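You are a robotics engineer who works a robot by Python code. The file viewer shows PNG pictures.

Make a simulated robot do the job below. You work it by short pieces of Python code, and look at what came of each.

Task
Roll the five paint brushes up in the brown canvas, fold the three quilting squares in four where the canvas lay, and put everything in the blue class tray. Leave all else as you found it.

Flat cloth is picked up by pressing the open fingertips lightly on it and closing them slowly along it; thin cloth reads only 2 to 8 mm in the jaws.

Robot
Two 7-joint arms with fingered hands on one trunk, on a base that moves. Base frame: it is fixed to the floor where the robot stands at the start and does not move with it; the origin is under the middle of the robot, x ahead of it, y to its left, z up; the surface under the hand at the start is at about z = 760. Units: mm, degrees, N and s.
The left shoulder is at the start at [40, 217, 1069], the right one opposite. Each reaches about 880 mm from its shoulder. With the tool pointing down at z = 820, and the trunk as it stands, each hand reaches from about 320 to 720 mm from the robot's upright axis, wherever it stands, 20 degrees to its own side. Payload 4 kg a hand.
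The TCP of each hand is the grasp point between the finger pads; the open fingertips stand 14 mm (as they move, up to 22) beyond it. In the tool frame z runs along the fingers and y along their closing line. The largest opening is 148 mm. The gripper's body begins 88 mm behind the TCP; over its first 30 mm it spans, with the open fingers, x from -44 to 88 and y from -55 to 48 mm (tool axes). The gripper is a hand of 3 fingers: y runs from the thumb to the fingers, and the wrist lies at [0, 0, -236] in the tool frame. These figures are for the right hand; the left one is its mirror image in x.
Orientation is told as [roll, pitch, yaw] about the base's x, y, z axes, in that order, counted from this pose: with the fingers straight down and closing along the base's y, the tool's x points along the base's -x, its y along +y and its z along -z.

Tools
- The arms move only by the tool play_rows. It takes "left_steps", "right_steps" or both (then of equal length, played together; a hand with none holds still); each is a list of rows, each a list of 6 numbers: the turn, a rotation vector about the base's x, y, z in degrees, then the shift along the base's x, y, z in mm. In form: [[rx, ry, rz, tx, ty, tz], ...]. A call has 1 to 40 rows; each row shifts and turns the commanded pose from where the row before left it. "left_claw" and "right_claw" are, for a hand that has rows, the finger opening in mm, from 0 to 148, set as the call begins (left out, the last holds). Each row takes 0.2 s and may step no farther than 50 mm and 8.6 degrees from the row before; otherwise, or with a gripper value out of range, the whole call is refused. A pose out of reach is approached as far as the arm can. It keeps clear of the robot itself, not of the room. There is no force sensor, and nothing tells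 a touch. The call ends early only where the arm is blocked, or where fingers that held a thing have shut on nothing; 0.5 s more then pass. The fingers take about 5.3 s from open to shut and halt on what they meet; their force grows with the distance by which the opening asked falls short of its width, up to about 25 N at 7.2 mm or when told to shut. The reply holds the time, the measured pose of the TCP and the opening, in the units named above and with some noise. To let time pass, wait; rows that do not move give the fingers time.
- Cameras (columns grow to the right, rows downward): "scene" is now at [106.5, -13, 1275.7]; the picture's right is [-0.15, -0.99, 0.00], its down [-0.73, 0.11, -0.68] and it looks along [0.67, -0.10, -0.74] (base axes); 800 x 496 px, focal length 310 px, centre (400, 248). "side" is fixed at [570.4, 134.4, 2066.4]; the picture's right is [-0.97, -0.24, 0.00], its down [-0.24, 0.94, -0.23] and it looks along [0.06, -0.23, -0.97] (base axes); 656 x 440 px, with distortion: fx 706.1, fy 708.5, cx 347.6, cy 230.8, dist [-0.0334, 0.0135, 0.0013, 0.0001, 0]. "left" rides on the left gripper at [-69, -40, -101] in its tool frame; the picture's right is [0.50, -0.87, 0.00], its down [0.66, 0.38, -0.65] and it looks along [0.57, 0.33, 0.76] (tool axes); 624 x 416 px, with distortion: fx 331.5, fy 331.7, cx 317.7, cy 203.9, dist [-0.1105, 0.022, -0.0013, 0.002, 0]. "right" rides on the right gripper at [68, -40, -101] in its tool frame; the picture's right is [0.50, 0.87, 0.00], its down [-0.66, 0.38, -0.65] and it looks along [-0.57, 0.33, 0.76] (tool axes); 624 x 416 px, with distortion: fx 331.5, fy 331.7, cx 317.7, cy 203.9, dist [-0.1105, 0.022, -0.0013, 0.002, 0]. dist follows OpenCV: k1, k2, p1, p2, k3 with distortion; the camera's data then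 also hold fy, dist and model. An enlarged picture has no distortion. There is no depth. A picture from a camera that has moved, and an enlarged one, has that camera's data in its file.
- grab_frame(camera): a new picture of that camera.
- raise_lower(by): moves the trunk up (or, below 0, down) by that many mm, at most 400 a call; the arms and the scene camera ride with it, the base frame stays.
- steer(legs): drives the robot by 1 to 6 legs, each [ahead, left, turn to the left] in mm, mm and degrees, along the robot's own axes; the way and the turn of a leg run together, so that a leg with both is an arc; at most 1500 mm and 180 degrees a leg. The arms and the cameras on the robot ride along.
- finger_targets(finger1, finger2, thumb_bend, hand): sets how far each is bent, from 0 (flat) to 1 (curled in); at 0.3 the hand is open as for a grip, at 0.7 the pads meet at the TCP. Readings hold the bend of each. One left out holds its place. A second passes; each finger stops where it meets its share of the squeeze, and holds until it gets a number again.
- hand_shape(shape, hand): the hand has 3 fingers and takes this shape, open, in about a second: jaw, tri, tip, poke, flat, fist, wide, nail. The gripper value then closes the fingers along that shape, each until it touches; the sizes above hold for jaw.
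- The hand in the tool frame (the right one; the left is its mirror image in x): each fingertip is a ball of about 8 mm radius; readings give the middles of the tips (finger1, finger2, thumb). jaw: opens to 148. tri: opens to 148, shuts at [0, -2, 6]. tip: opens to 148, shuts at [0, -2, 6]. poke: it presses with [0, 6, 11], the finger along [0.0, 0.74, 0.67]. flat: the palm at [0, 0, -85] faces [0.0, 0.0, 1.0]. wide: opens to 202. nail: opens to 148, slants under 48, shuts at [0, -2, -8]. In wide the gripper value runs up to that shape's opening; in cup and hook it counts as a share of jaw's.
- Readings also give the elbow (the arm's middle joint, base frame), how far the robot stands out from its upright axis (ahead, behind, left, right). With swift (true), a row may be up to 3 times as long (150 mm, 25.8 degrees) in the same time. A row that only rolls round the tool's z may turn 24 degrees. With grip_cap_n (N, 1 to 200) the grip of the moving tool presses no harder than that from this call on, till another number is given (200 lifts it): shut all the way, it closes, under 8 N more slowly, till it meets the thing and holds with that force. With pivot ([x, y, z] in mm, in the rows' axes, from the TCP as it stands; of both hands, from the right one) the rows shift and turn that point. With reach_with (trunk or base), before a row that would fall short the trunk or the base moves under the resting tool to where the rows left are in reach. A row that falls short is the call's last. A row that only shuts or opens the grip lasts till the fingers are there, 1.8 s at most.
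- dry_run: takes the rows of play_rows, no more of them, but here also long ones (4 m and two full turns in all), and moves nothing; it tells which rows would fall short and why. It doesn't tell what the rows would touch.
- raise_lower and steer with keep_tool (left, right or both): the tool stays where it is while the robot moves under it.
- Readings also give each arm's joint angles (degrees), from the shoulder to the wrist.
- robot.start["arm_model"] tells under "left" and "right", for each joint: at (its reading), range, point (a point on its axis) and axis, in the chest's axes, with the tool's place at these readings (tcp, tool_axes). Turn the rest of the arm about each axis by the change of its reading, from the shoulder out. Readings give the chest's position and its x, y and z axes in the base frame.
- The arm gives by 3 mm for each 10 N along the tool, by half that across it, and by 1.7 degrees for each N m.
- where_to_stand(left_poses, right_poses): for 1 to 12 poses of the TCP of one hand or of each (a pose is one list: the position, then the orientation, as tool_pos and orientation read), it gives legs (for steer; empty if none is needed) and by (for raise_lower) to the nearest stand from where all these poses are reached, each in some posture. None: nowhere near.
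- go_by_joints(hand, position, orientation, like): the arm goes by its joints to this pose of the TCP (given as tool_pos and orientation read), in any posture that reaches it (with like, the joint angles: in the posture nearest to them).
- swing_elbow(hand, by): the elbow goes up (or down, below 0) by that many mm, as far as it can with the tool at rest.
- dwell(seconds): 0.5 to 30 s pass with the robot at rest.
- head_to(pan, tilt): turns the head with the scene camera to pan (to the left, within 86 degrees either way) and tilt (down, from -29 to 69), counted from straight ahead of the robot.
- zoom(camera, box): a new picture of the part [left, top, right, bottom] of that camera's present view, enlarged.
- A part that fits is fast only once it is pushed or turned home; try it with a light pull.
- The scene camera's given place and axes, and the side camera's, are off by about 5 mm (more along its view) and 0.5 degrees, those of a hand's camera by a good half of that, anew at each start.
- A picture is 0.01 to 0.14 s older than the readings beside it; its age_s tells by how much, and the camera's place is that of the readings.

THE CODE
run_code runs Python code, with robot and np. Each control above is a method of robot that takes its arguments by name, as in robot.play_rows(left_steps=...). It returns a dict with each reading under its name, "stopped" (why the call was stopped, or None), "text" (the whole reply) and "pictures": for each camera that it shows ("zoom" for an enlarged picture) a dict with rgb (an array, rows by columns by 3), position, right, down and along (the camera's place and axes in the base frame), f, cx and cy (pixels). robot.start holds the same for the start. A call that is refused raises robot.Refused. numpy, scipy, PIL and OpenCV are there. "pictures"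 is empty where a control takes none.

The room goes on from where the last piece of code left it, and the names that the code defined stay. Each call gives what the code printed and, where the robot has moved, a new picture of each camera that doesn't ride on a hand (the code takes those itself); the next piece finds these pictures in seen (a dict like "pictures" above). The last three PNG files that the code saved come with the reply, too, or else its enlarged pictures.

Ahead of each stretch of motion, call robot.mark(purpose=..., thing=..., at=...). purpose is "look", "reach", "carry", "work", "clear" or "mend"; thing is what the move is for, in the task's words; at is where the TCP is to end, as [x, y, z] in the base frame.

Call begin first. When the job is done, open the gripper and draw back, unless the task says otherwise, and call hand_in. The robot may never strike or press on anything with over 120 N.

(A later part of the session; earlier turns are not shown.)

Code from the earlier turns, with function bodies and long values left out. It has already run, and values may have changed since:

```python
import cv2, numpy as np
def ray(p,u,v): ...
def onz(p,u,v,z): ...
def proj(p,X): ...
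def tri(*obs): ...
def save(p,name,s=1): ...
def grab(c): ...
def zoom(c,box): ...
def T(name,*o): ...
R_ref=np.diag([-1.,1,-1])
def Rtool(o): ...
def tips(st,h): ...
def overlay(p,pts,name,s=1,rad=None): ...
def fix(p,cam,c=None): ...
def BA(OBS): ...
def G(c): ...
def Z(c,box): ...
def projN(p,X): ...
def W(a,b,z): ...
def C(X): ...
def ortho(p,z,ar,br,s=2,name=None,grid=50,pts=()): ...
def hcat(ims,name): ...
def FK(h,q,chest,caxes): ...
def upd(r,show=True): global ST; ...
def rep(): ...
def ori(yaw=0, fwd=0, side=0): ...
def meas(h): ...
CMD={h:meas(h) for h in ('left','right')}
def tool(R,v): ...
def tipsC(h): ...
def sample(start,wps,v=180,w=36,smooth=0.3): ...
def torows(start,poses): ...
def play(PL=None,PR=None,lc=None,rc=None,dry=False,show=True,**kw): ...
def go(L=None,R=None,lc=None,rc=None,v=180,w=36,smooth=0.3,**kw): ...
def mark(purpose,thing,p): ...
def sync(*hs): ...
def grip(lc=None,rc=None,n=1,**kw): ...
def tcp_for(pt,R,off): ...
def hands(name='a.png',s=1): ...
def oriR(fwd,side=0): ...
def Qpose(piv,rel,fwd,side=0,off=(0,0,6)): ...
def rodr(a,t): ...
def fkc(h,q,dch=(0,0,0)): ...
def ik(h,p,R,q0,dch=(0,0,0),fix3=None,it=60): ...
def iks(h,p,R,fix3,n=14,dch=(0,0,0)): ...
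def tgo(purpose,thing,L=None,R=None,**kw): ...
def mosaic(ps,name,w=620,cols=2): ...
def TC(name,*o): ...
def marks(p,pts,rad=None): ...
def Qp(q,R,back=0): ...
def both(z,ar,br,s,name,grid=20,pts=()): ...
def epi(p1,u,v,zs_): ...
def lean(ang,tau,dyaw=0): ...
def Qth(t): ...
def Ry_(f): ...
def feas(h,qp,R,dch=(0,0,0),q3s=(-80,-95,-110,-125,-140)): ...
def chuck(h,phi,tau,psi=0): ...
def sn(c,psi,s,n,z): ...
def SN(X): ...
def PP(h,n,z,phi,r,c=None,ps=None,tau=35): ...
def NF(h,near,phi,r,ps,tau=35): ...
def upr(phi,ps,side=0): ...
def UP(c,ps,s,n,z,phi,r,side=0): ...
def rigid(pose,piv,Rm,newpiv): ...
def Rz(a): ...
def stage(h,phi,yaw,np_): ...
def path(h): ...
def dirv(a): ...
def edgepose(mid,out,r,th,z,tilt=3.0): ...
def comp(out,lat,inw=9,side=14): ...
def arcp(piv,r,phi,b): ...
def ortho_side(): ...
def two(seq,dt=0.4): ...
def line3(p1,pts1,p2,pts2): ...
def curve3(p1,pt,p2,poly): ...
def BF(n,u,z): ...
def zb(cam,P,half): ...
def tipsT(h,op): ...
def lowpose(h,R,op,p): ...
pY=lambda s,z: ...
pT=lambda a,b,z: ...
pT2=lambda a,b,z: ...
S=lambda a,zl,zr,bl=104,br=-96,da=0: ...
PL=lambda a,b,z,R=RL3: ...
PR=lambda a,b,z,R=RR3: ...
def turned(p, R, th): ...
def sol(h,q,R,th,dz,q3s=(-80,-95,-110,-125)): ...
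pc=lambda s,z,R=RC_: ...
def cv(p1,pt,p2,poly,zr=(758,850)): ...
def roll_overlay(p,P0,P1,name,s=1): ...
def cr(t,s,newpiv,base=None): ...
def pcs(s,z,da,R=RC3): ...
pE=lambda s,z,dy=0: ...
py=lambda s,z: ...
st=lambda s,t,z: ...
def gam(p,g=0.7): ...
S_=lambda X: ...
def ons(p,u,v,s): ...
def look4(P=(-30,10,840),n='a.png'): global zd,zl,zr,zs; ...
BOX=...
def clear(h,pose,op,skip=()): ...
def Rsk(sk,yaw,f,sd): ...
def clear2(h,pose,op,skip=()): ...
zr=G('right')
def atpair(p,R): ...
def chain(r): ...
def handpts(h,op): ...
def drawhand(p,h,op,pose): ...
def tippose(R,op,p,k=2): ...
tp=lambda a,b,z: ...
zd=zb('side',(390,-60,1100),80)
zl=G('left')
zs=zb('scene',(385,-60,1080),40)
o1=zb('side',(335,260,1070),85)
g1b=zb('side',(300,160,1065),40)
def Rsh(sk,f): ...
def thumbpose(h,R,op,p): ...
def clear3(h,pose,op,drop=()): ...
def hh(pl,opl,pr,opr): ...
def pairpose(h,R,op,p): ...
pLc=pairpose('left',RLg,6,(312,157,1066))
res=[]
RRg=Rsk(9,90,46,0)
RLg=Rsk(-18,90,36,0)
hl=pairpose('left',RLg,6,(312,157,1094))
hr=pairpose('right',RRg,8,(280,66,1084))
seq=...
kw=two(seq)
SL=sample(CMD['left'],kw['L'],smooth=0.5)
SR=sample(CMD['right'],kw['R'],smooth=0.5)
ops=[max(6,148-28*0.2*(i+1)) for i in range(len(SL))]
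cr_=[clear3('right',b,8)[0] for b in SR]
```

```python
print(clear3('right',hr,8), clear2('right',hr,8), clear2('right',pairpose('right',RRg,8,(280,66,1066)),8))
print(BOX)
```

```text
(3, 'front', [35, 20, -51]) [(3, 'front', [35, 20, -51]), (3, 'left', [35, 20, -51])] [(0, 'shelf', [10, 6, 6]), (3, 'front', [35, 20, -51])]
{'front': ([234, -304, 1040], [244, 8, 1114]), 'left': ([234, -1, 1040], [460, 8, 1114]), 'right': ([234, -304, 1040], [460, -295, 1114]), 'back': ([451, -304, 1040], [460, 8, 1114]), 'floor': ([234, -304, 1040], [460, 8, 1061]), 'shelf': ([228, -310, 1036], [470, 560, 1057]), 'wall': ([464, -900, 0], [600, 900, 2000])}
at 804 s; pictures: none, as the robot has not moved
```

```python
hl=pairpose('left',RLg,6,(312,158,1094)); hr=pairpose('right',RRg,6,(280,75,1086))
seq=[(Qp((150,300,1200),Rsk(-16,125,28,0)),Qp((165,15,1190),Rsk(6,55,34,0)),1.8),(Qp((265,188,1155),RLg),Qp((232,72,1145),RRg),1.8),(hl,hr,1.4)]
kw=two(seq); SL=sample(CMD['left'],kw['L'],smooth=0.5); SR=sample(CMD['right'],kw['R'],smooth=0.5)
ch=[hh(a,o,b,6) for a,b,o in zip(SL,SR,ops)]; cr_=[clear3('right',b,6)[0] for b in SR]; print(min(ch),min(cr_))
assert min(cr_)>8 and min(ch)>8
r=tgo('reach','green quilting square',**kw,smooth=0.5,lc=6,rc=6,grip_cap_n=200)
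print(tipsC('left'),tipsC('right'))
zl=G('left'); zr=G('right'); zs=zb('scene',(290,110,1075),70); mosaic([zl,zr,zs],'a.png')
```

```text
17 12
left [ 313.3  156.7 1101.7] err [ 0.5 -1.  -0.4] [-0.2 -0.2 -0.1] grip 5.5 tipz [1094.1 1093.9 1103.1] q [  95   17  -96   45 -107   63   -6] elb [ -87.  300. 1296.]
right [ 280.4   75.2 1093.7] err [ 0.9  0.3 -0.4] [-0.1  0.1  0.1] grip 5.7 tipz [1085.8 1085.9 1097.3] q [  99   -4 -114   54 -126   57   51] elb [ -76. -157. 1316.]
[[ 316.6  166.3 1094.1]
 [ 310.3  147.3 1093.9]
 [ 324.5  153.  1103.1]] [[ 282.5   66.1 1085.8]
 [ 280.3   84.8 1085.9]
 [ 291.8   77.5 1097.3]]
at 811 s; pictures: scene, side, a.png
```

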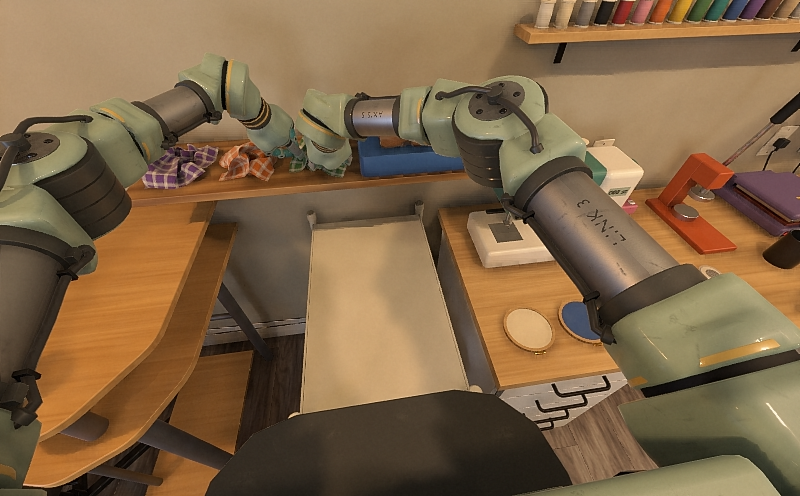

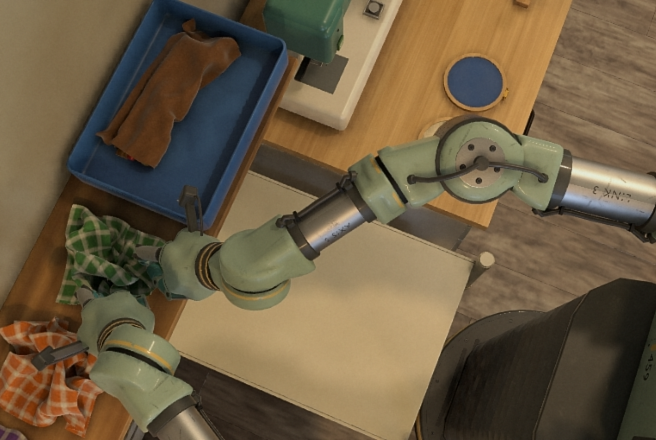

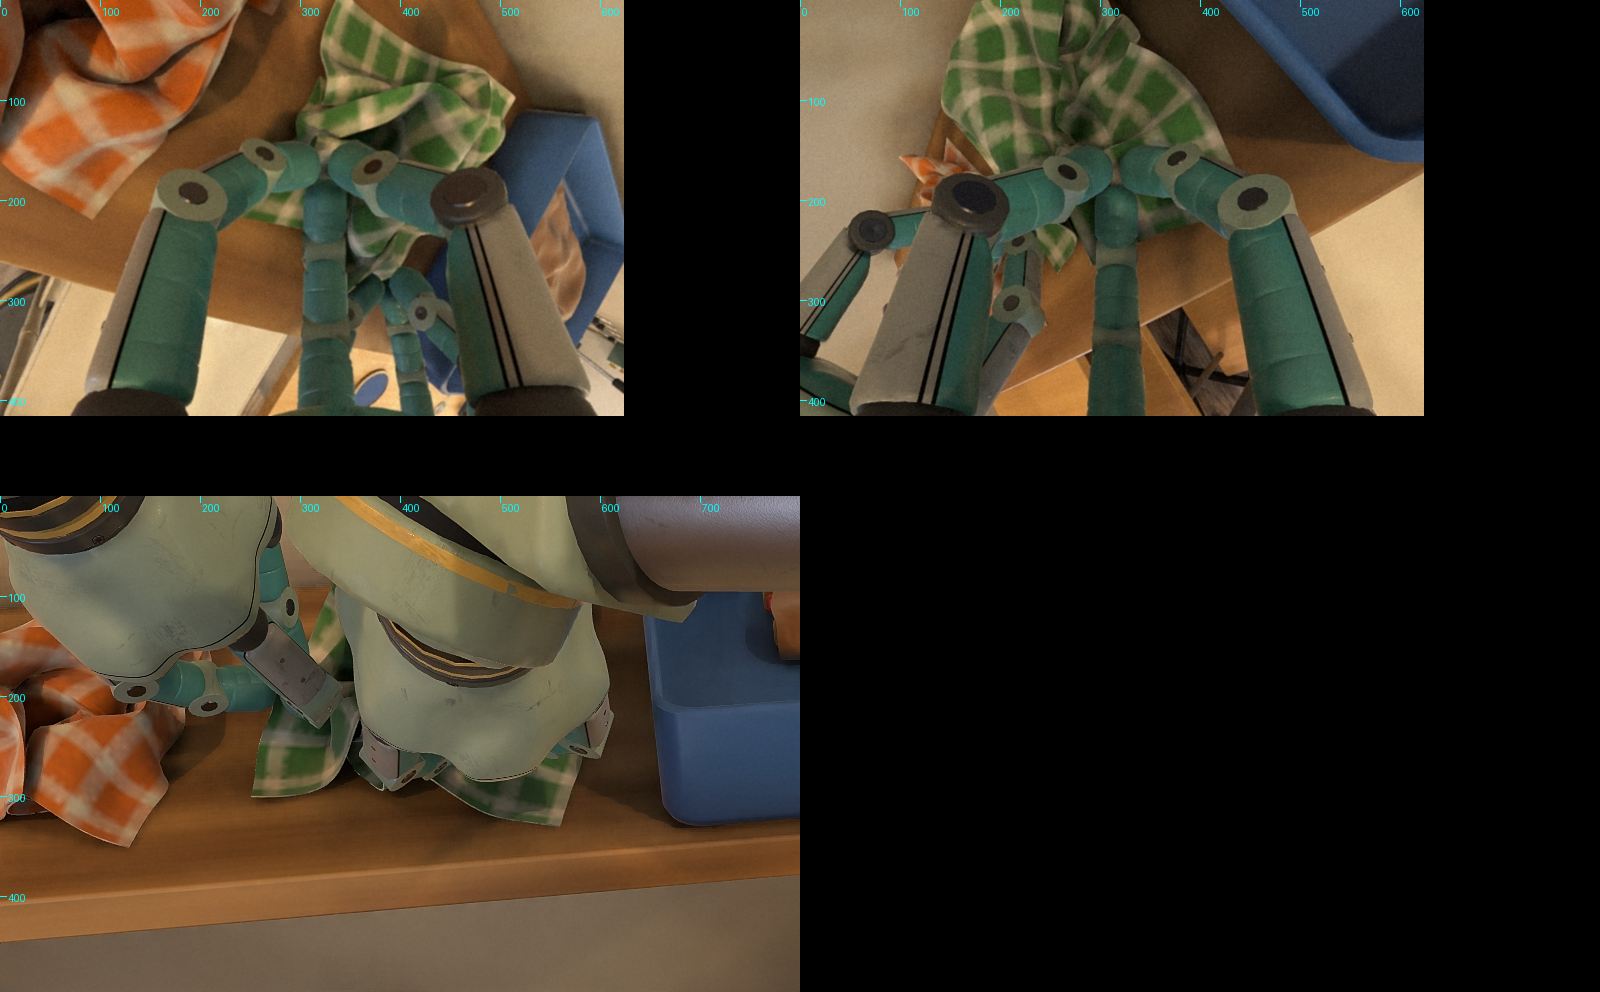

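```python
for z in (1055,1057,1059):
    print(z,[C(onz(zl,*uv,z))[:2] for uv in [(0,262),(100,288),(250,322)]],[C(onz(zr,*uv,z))[:2] for uv in [(623,172),(530,222),(400,297),(250,365)]])
TC('orange B',(zl,93,217),(zs,130,350)); TC('orange B',(zl,93,217),(o1,503,202)); TC('orange B fixed',(zs,130,350),(o1,503,202))
TC('A by right',(zr,258,271),(g1b,407,333)); print(C(onz(zr,258,271,1062.6)))
print([C(onz(zs,*uv,1057)) for uv in [(100,400),(400,372),(700,347)]])
```

```text
1055 [array([222.9, 240. ]), array([224.2, 201. ]), array([227. , 118.7])] [array([229.3,  -1. ]), array([230. ,  31.4]), array([227.7,  98.9]), array([229.9, 256.1])]
1057 [array([224. , 239.9]), array([225.3, 201.4]), array([228. , 120.2])] [array([229.6,  -1. ]), array([230.3,  30.9]), array([228. ,  97.5]), array([230.2, 252.4])]
1059 [array([225.2, 239.8]), array([226.4, 201.8]), array([229.1, 121.7])] [array([229.9,  -0.9]), array([230.6,  30.5]), array([228.4,  96.1]), array([230.5, 248.7])]
orange B [ 255.8  217.6 1059.7] [0.3, 0.3]
orange B [ 256.3  217.6 1061. ] [0.1, 0.1]
orange B fixed [ 256.8  218.  1059. ] [0.2, 0.2]
A by right [ 280.1  171.4 1065.7] [0.8, 0.8]
[ 281.7  176.  1062.6]
[array([ 227.1,  225.8, 1057. ]), array([ 230.5,  110.7, 1057. ]), array([ 232. ,   -8.6, 1057. ])]
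at 811 s; pictures: none, as the robot has not moved
```

```python
pl_=lambda a,b,z,R=RLg: pairpose('left',R,6,(a,b,z)); pr_=lambda a,b,z,R=RRg: pairpose('right',R,6,(a,b,z))
r=tgo('work','green quilting square',**two([(pl_(311,158,1072),pr_(279,74,1071),0.45),(pl_(311,158,1066),pr_(279,74,1066),0.35)]),smooth=0.15)
print(tipsC('left'),tipsC('right'))
zl=G('left'); zr=G('right'); mosaic([zl,zr],'a.png')
```

```text
left [ 311.2  156.8 1076.7] err [-0.7 -0.9  2.6] [-0.1 -0.4 -0.1] grip 5.5 tipz [1070.6 1070.5 1078.1] q [  92   17  -96   46 -108   60   -3] elb [ -86.  303. 1281.]
right [ 278.5   73.6 1075.4] err [ 0.  -0.3  1.3] [ 0.  -0.   0.1] grip 5.6 tipz [1067.5 1068.  1079.1] q [  97   -4 -114   54 -128   56   53] elb [ -75. -159. 1305.]
[[ 313.9  165.2 1070.6]
 [ 308.3  149.  1070.5]
 [ 322.3  153.1 1078.1]] [[ 280.7   64.5 1067.5]
 [ 278.5   83.8 1068. ]
 [ 289.9   75.9 1079.1]]
at 813 s; pictures: scene, side, a.png
```

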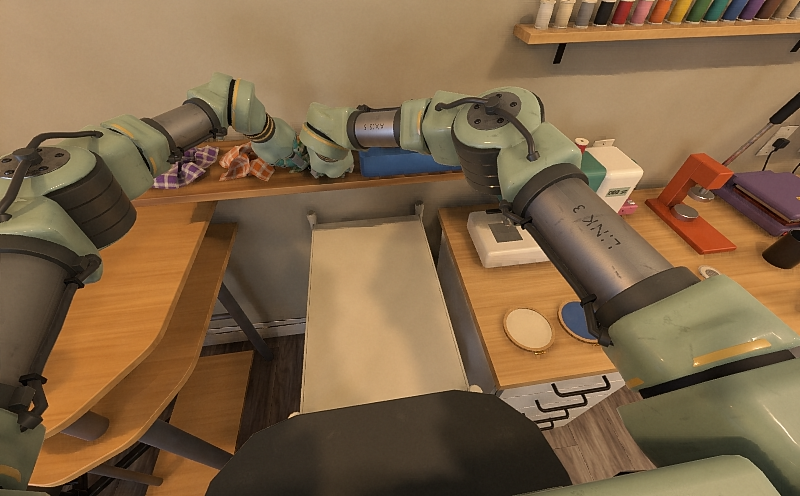

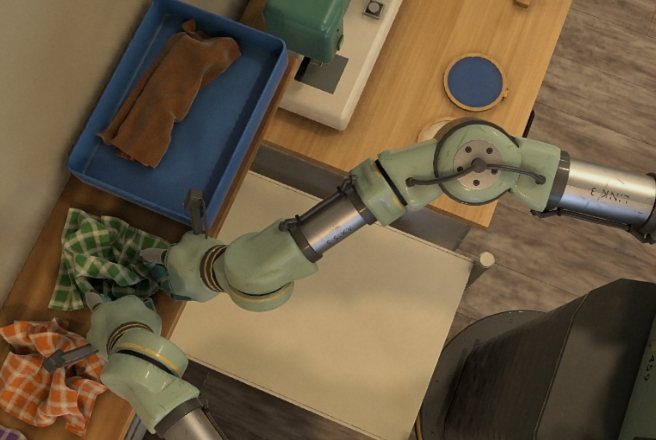

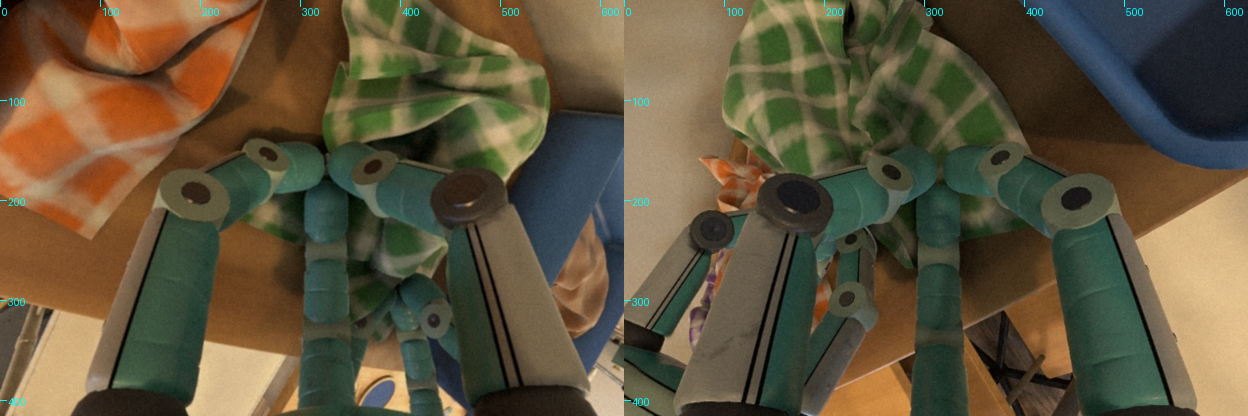

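```python
r=tgo('work','green quilting square',**two([(pl_(300,160,1067.8),pr_(272,73,1066.5),0.3),(pl_(232,170,1067.5),pr_(233,68,1066.3),1.1),(pl_(231,170,1082),pr_(232,68,1080),0.3)]),smooth=0.15)
RLs=Rsk(-20,90,72,0); RRs=Rsk(12,90,72,0)
r=tgo('reach','green quilting square',**two([(Qp((192,190,1088),Rsk(-19,90,55,0)),Qp((192,48,1086),Rsk(11,90,60,0)),0.6),(Qp((168,194,1064),RLs),Qp((168,42,1064),RRs),0.55)]),lc=40,rc=40,smooth=0.25)
zl=G('left'); zr=G('right'); zs=zb('scene',(240,110,1060),70); zd=zb('side',(270,110,1060),100); mosaic([zl,zr,zs,zd],'a.png')
```

```text
left [ 231.2  169.  1089.9] err [-0.7 -0.8 -0.2] [-0.1 -0.2 -0.1] grip 6.2 tipz [1081.6 1081.8 1091.3] q [  97   32 -100   80 -120   62   19] elb [-121.  390. 1307.]
right [ 231.8   67.5 1088.3] err [ 0.3 -0.4  0.2] [-0.1  0.1  0.1] grip 6.8 tipz [1079.4 1080.9 1091.9] q [ 103    1 -117   73 -134   61   66] elb [ -77. -189. 1342.]
left hand would fall short: row 5, 6, 7 (row 5: joint 5 at its end (1 is at the shoulder); short by 5.0 mm and 2.0 degrees; another posture of the arm reaches the last pose; with reach_with the robot looks for a place from which the rows are in reach)
right hand would fall short: row 4, 5, 6, 7 (row 4: joint 5 at its end (1 is at the shoulder); short by 3.0 mm and 1.0 degrees; another posture of the arm reaches the last pose; with reach_with the robot looks for a place from which the rows are in reach)
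left fingertips at the last pose, as now bent (base frame): [[790.0, 156.0, 1058.0], [781.0, 139.0, 1058.0], [790.0, 145.0, 1074.0]]
right fingertips at the last pose, as now bent (base frame): [[763.0, -14.0, 1058.0], [762.0, 6.0, 1059.0], [767.0, -4.0, 1075.0]]
Traceback (most recent call last):
  File "code295", line 3, in <module>
    r=tgo('reach','green quilting square',**two([(Qp((192,190,1088),Rsk(-19,90,55,0)),Qp((192,48,1086),Rsk(11,90,60,0)),0.6),(Qp((168,194,1064),RLs),Qp((168,42,1064),RRs),0.55)]),lc=40,rc=40,smooth=0.25)
  File "code32", line 8, in tgo
    if 'every row' not in r['text']: print(r['text']); raise RuntimeError('short')
                                                       ^^^^^^^^^^^^^^^^^^^^^^^^^^^
RuntimeError: short
at 816 s; pictures: scene, side
```

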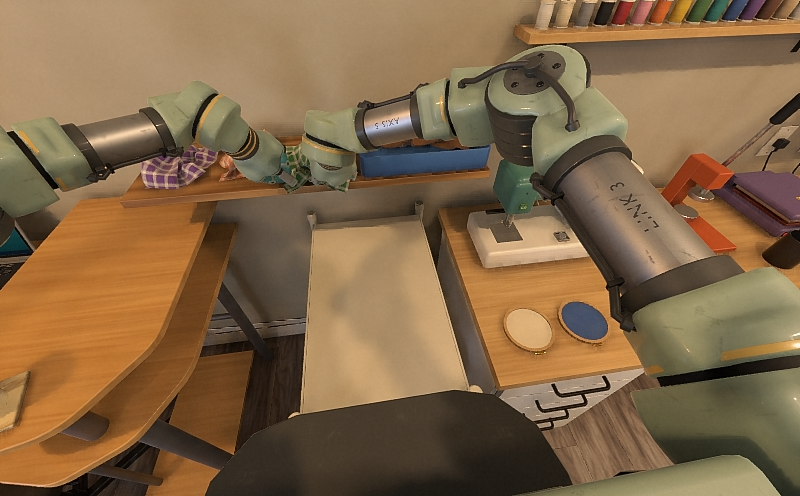

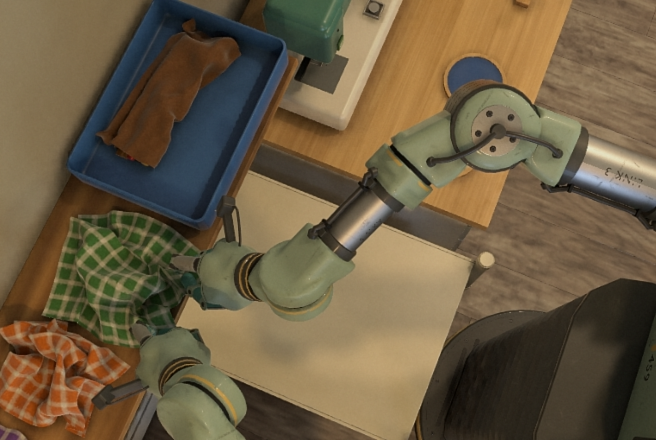

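```python
import io,contextlib
def reach_ok(**kw):
    with contextlib.redirect_stdout(io.StringIO()): r=go(dry=True,**kw)
    return 'every row' in r['text']
print([(f,reach_ok(L=[Qp((178,190,1062),Rsk(-20,90,f,0))]),reach_ok(R=[Qp((178,45,1062),Rsk(12,90,f,0))])) for f in (52,56,60,64,68)])
zl=G('left'); zr=G('right'); zs=zb('scene',(230,110,1060),70); zd=zb('side',(270,110,1060),100); mosaic([zl,zr,zs,zd],'a.png')
```

```text
[(52, True, True), (56, True, True), (60, True, True), (64, False, False), (68, False, False)]
at 816 s; pictures: scene, side, a.png
```

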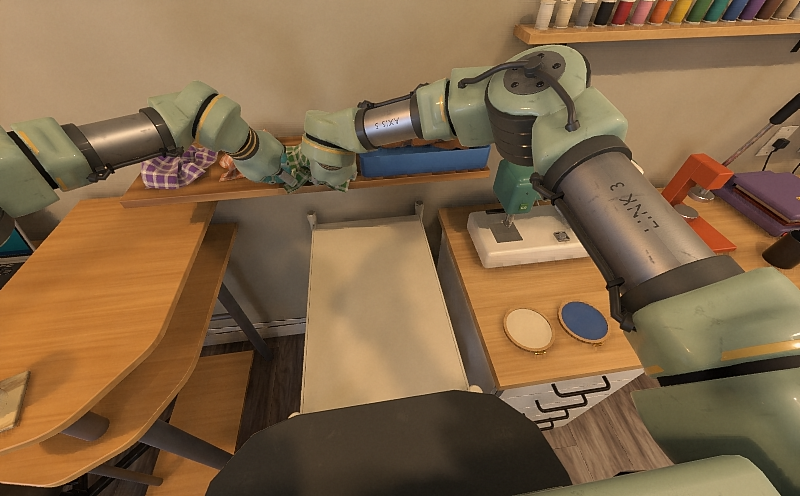

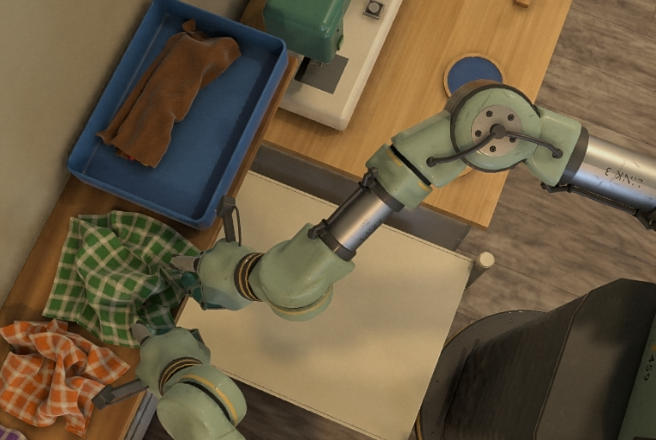

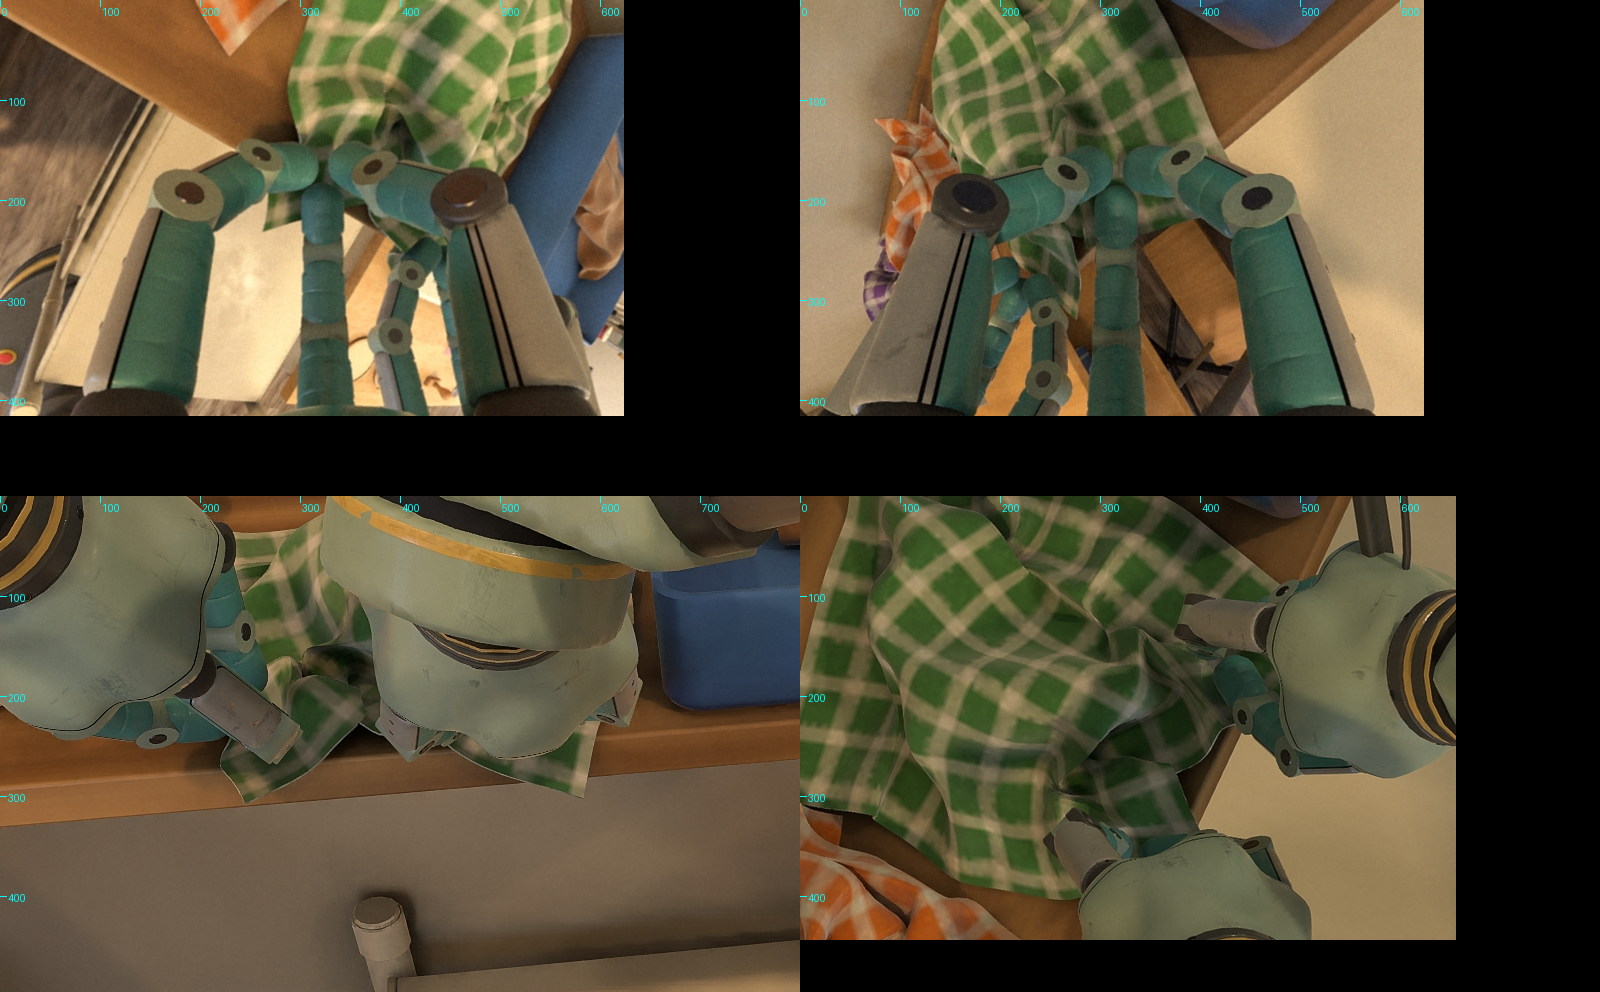

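```python
gA=TC('A',(zl,265,230),(zs,247,307)); TC('A',(zl,265,230),(zr,279,321)); TC('A3',(zl,265,230),(zr,279,321),(zs,247,307))
print('B',[C(onz(zs,584,301,z)) for z in (1048,1054,1060)])
print('A edges',[C(onz(zs,*uv,1058)) for uv in [(221,265),(320,265),(350,232)]],[C(onz(zl,*uv,1058)) for uv in [(275,195),(302,222),(345,210)]])
print('B edges',[C(onz(zs,*uv,1058)) for uv in [(595,228),(520,282),(455,250)]],[C(onz(zr,*uv,1058)) for uv in [(405,232),(342,228),(425,155)]])
```

```text
A [ 200.7  165.3 1061.2] [1.4, 1.4]
A [ 200.6  165.3 1063.4] [1.1, 1.1]
A3 [ 200.   165.7 1062.3] [1.8, 1.0, 1.4]
B [array([ 204.1,   39.7, 1048. ]), array([ 196. ,   39.1, 1054. ]), array([ 188. ,   38.5, 1060. ])]
A edges [array([ 232.6,  180.8, 1058. ]), array([ 227.5,  141.9, 1058. ]), array([ 248.6,  131.8, 1058. ])] [array([ 217.8,  167. , 1058. ]), array([ 212.4,  145.5, 1058. ]), array([ 229. ,  124.7, 1058. ])]
B edges [array([ 238.6,   33.5, 1058. ]), array([ 206.1,   63.4, 1058. ]), array([ 230.7,   89.3, 1058. ])] [array([ 203.7,   64.4, 1058. ]), array([ 221.7,   91.7, 1058. ]), array([ 224.2,   37.9, 1058. ])]
at 816 s; pictures: none, as the robot has not moved
```

```python
RLs=Rsk(-16,90,58,0); RRs=Rsk(20,90,58,0)
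seq=[(Qp((192,170,1086),Rsk(-17,90,48,0)),Qp((190,50,1084),Rsk(14,90,53,0)),0.6),(Qp((184,172,1058),RLs),Qp((181,38,1052),RRs),0.5),(Qp((215.5,163,1058),RLs),Qp((211.5,48.5,1052.5),RRs),0.6)]
kw=two(seq); SL=sample(CMD['left'],kw['L'],smooth=0.2); SR=sample(CMD['right'],kw['R'],smooth=0.2)
ch=[hh(a,36,b,36) for a,b in zip(SL,SR)]; cr_=[clear3('right',b,36)[0] for b in SR]; cl_=[clear3('left',b,36)[0] for b in SL]; print(ch,cr_,cl_)
assert min(ch)>3 and min(cr_+cl_)>0
r=tgo('reach','green quilting square',**kw,lc=36,rc=36,smooth=0.2)
print(tipsC('left'),tipsC('right'))
zl=Z('left',[180,60,460,300]); zr=Z('right',[180,60,460,300]); zs=zb('scene',(215,110,1060),60); mosaic([zl,zr,zs],'a.png')
```

```text
[12, 19, 27, 35, 42, 49, 48, 41, 35, 32] [9, 16, 27, 34, 34, 30, 24, 16, 11, 7] [12, 17, 26, 33, 33, 31, 25, 18, 9, 4]
left hand would fall short: row 7 (row 7: joint 5 at its end (1 is at the shoulder); short by 5.0 mm and 1.0 degrees; another posture of the arm reaches the last pose; with reach_with the robot looks for a place from which the rows are in reach)
right hand would fall short: row 6, 7 (row 6: joint 5 at its end (1 is at the shoulder); short by 8.0 mm and 2.0 degrees; another posture of the arm reaches the last pose; with reach_with the robot looks for a place from which the rows are in reach)
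left fingertips at the last pose, as now bent (base frame): [[831.0, 119.0, 1053.0], [822.0, 101.0, 1053.0], [835.0, 106.0, 1067.0]]
right fingertips at the last pose, as now bent (base frame): [[807.0, -15.0, 1048.0], [804.0, 5.0, 1048.0], [814.0, -3.0, 1062.0]]
Traceback (most recent call last):
  File "code298", line 6, in <module>
    r=tgo('reach','green quilting square',**kw,lc=36,rc=36,smooth=0.2)
  File "code32", line 8, in tgo
    if 'every row' not in r['text']: print(r['text']); raise RuntimeError('short')
                                                       ^^^^^^^^^^^^^^^^^^^^^^^^^^^
RuntimeError: short
at 816 s; pictures: scene, side
```

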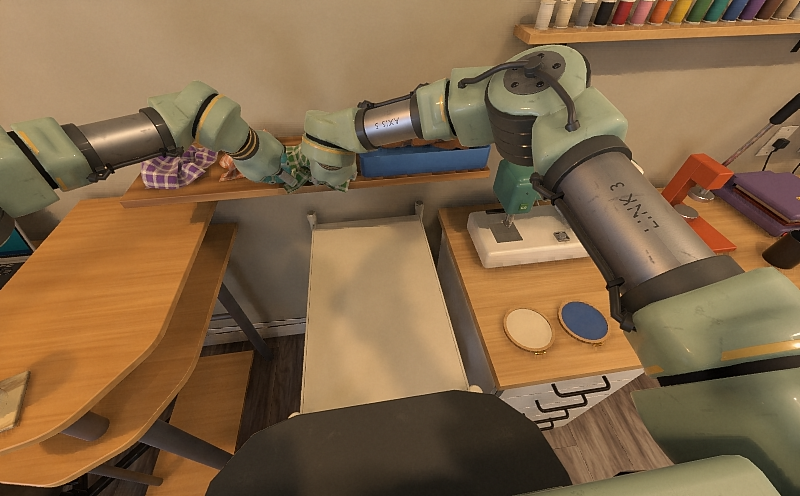

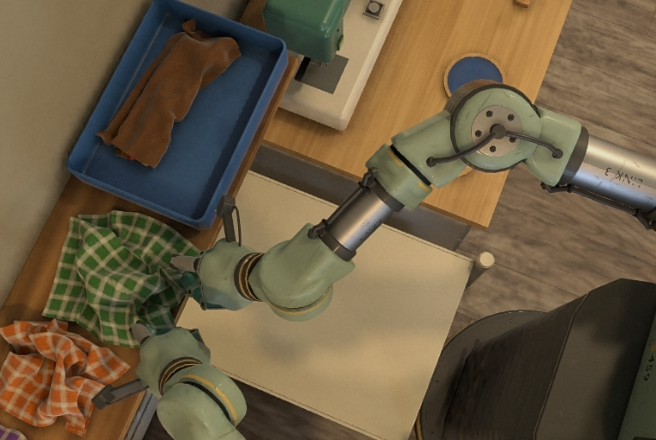

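```python
RLs=Rsk(-14,90,56,0); RRs=Rsk(14,90,55,0)
seq=[(Qp((194,170,1086),Rsk(-16,90,44,0)),Qp((191,50,1084),Rsk(11,90,48,0)),0.6),(Qp((187,171,1059),Rsk(-14,90,52,0)),Qp((184,40,1053),Rsk(12,90,51,0)),0.5),(Qp((215.5,163,1058),RLs),Qp((211.5,48.5,1052.5),RRs),0.6)]
kw=two(seq); SL=sample(CMD['left'],kw['L'],smooth=0.2); SR=sample(CMD['right'],kw['R'],smooth=0.2)
ch=[hh(a,36,b,36) for a,b in zip(SL,SR)]; cr_=[clear3('right',b,36)[0] for b in SR]; cl_=[clear3('left',b,36)[0] for b in SL]; print(ch,cr_,cl_)
assert min(ch)>3 and min(cr_+cl_)>0
r=tgo('reach','green quilting square',**kw,lc=36,rc=36,smooth=0.2)
print(tipsC('left'),tipsC('right'))
zl=Z('left',[180,60,460,300]); zr=Z('right',[180,60,460,300]); zs=zb('scene',(215,110,1060),60); mosaic([zl,zr,zs],'a.png')
```

```text
[11, 17, 24, 29, 33, 37, 35, 31, 26, 24] [10, 17, 28, 35, 31, 25, 19, 13, 9, 8] [12, 17, 26, 32, 32, 27, 21, 17, 10, 6]
left [ 209.7  163.1 1061. ] err [-1.  -1.1 -0.4] [ 0.1  0.1 -0.2] grip 38.0 tipz [1046.6 1046.3 1079.3] q [  87   39  -99  100 -163   57   57] elb [-146.  432. 1249.]
right [ 207.    46.5 1055.7] err [ 0.3 -0.9 -0.2] [-0.   0.  -0.1] grip 36.1 tipz [1041.2 1041.6 1073. ] q [ 100    8 -121   90 -161   62   85] elb [ -73. -234. 1321.]
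[[ 212.2  185.8 1046.6]
 [ 201.5  141.3 1046.3]
 [ 227.2  158.3 1079.3]] [[ 209.4   22.6 1041.2]
 [ 198.5   67.3 1041.6]
 [ 226.1   51.4 1073. ]]
at 818 s; pictures: scene, side, a.png
```

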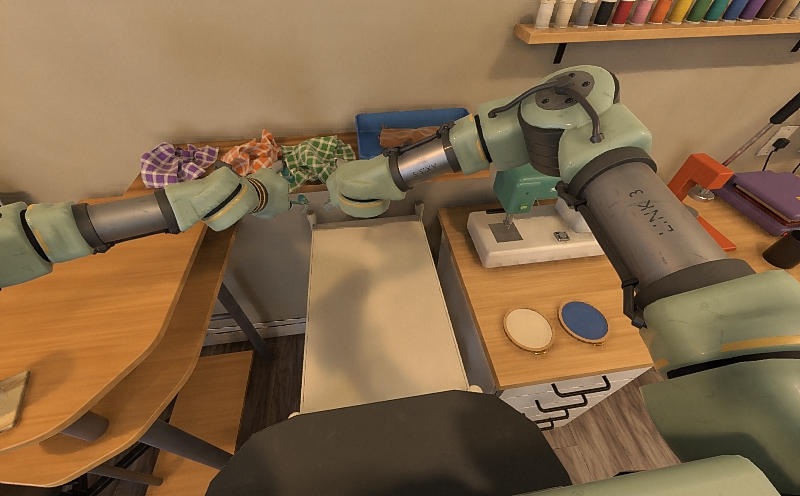

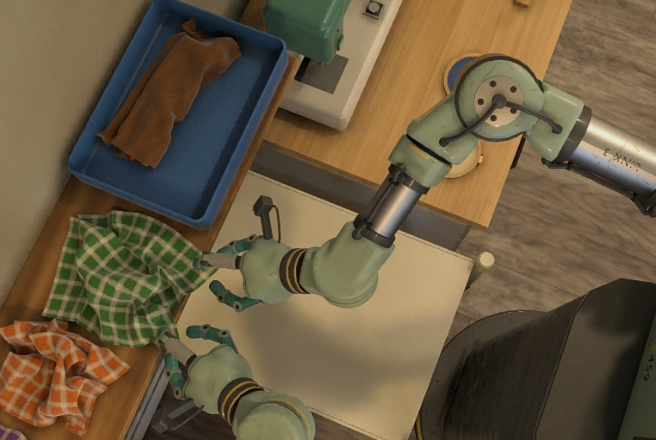

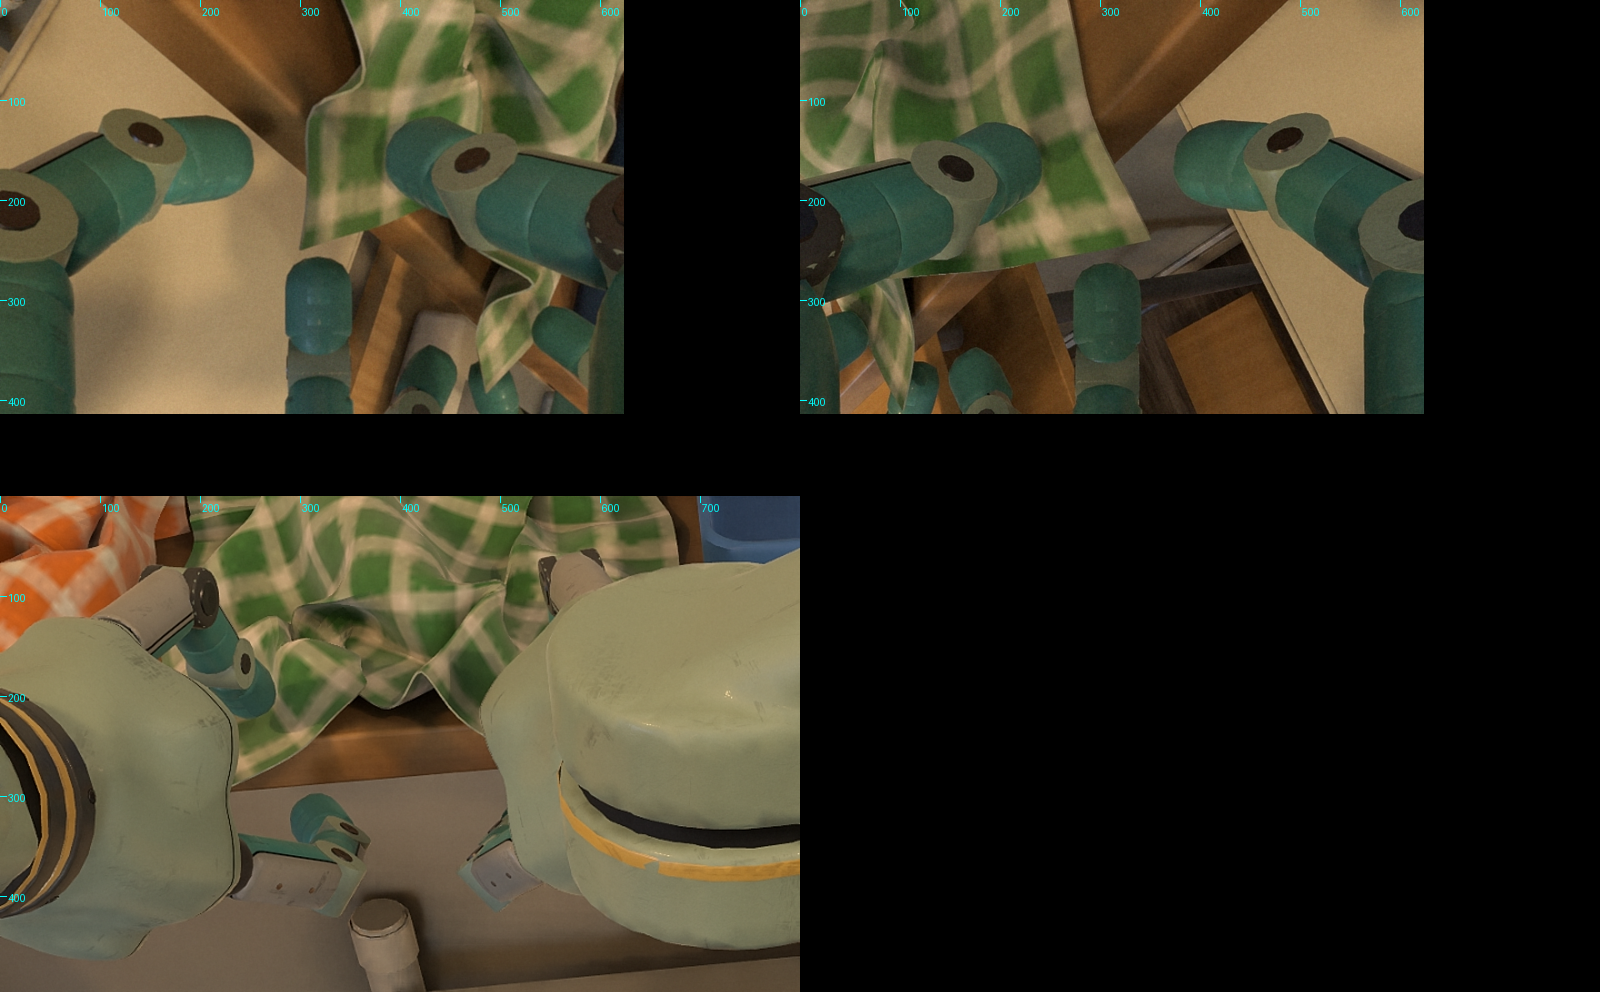

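```python
gA=TC('A',(zl,300,249),(zr,106,407)); gB=TC('B',(zr,350,239),(zl,487,392))
print('A edges',[C(onz(zl,*uv,1061)) for uv in [(308,120),(410,212)]]); print('B edges',[C(onz(zr,*uv,1058)) for uv in [(300,130),(150,274)]])
print(tipsC('left').mean(0),tipsC('right').mean(0))
```

```text
A [ 201.   165.1 1062.4] [0.0, 0.0]
B [ 201.6   39.7 1054.4] [0.3, 0.3]
A edges [array([ 228.3,  176.1, 1061. ]), array([ 230.6,  129.5, 1061. ])]
B edges [array([ 228. ,   37.3, 1058. ]), array([ 230.2,  117.1, 1058. ])]
[ 213.6  161.8 1057.4] [ 211.4   47.1 1051.9]
at 818 s; pictures: none, as the robot has not moved
```

```python
seq=[(Qp((217.5,163,1058),RLs),Qp((214.5,49,1053),RRs),1.0)]
kw=two(seq); kw['L'].append(('wait',0.5)); kw['R'].append(('wait',0.5))
r=tgo('work','green quilting square',**kw,lc=0,rc=0,smooth=0.1,grip_cap_n=200)
zl=Z('left',[180,60,460,300]); zr=Z('right',[180,60,460,300]); mosaic([zl,zr],'a.png')
p=ortho(Z('side',[20,190,220,360]),1062,(200,460),(0,230),3.4,grid=20); p.save('b.png')
```

```text
left [ 209.8  162.7 1062.3] err [-2.8 -1.5  0.9] [ 0.1 -0.1 -0.3] grip 0.0 tipz [1056.6 1055.  1065.8] q [  87   39  -99  100 -163   56   57] elb [-146.  431. 1248.]
right [ 209.2   46.5 1056.9] err [-0.5 -1.3  0.5] [ 0.  -0.1  0. ] grip 0.0 tipz [1051.1 1049.  1057.1] q [ 100    8 -120   88 -160   61   84] elb [ -73. -234. 1319.]
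at 823 s; pictures: scene, side, a.png, b.png
```

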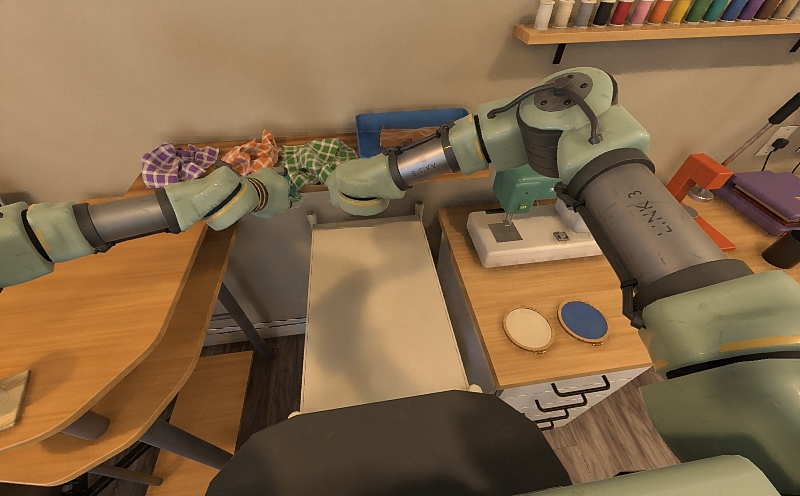

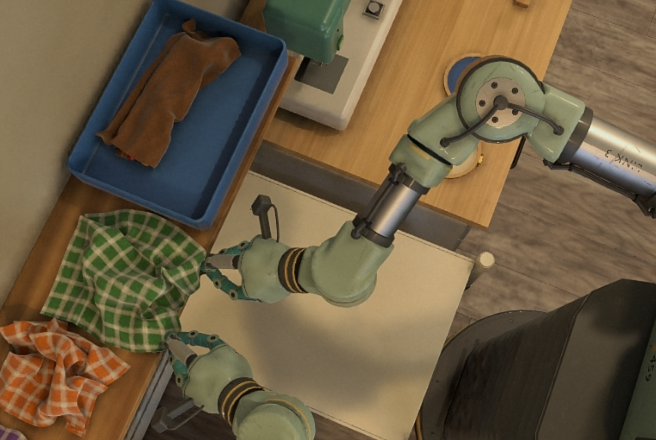

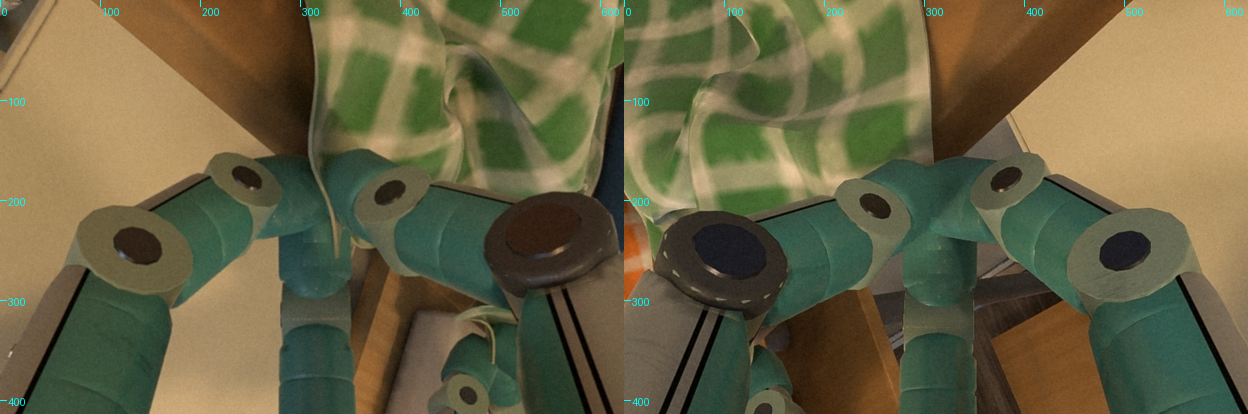

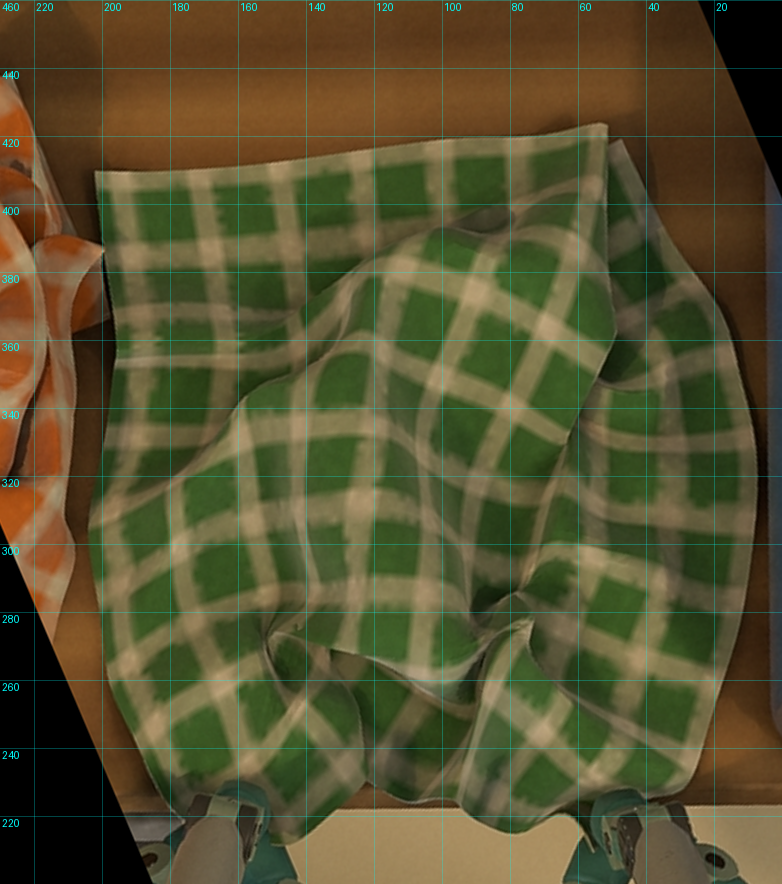

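```python
def HL(a,b,z,f,sd=20,sk=0): return Qp((a,b,z),Rsk(sk,90,f,-sd))
def HR(a,b,z,f,sd=20,sk=0): return Qp((a,b,z),Rsk(sk,90,f,sd))
seq=[(Qp((200,160,1072),Rsk(-14,90,50,-3)),Qp((198,35,1070),Rsk(14,90,49,3)),0.5),
     (HL(140,145,1085,38,10,-8),HR(140,-15,1085,38,10,8),0.8),
     (HL(50,112,1060,22,18),HR(50,-66,1060,22,18),0.9),
     (HL(-30,92,1020,8,20),HR(-30,-92,1020,8,20),1.1)]
kw=two(seq); SL=sample(CMD['left'],kw['L'],smooth=0.4); SR=sample(CMD['right'],kw['R'],smooth=0.4)
print(min(clear3('right',b,0)[0] for b in SR[1:]))
r=tgo('carry','green quilting square',**kw,smooth=0.4)
zl=G('left'); zr=G('right'); zs=zb('scene',(-30,0,920),130); zd=zb('side',(-30,0,920),150); mosaic([zl,zr,zs,zd],'a.png')
```

```text
9
left [ -30.1   93.1 1025.3] err [ 0.6 -0.9 -0.3] [-0.  -0.1 -0.1] grip 0.0 tipz [1023.1 1021.8 1021.1] q [  93   40  -98  120 -116   73   58] elb [-150.  438. 1280.]
right [ -29.9  -95.2 1025.7] err [ 0.9 -1.2  0.1] [0.1 0.  0. ] grip 0.0 tipz [1017.6 1020.1 1019.1] q [ 107   40 -117  122 -107   57   65] elb [-146. -427. 1342.]
at 829 s; pictures: scene, side, a.png
```

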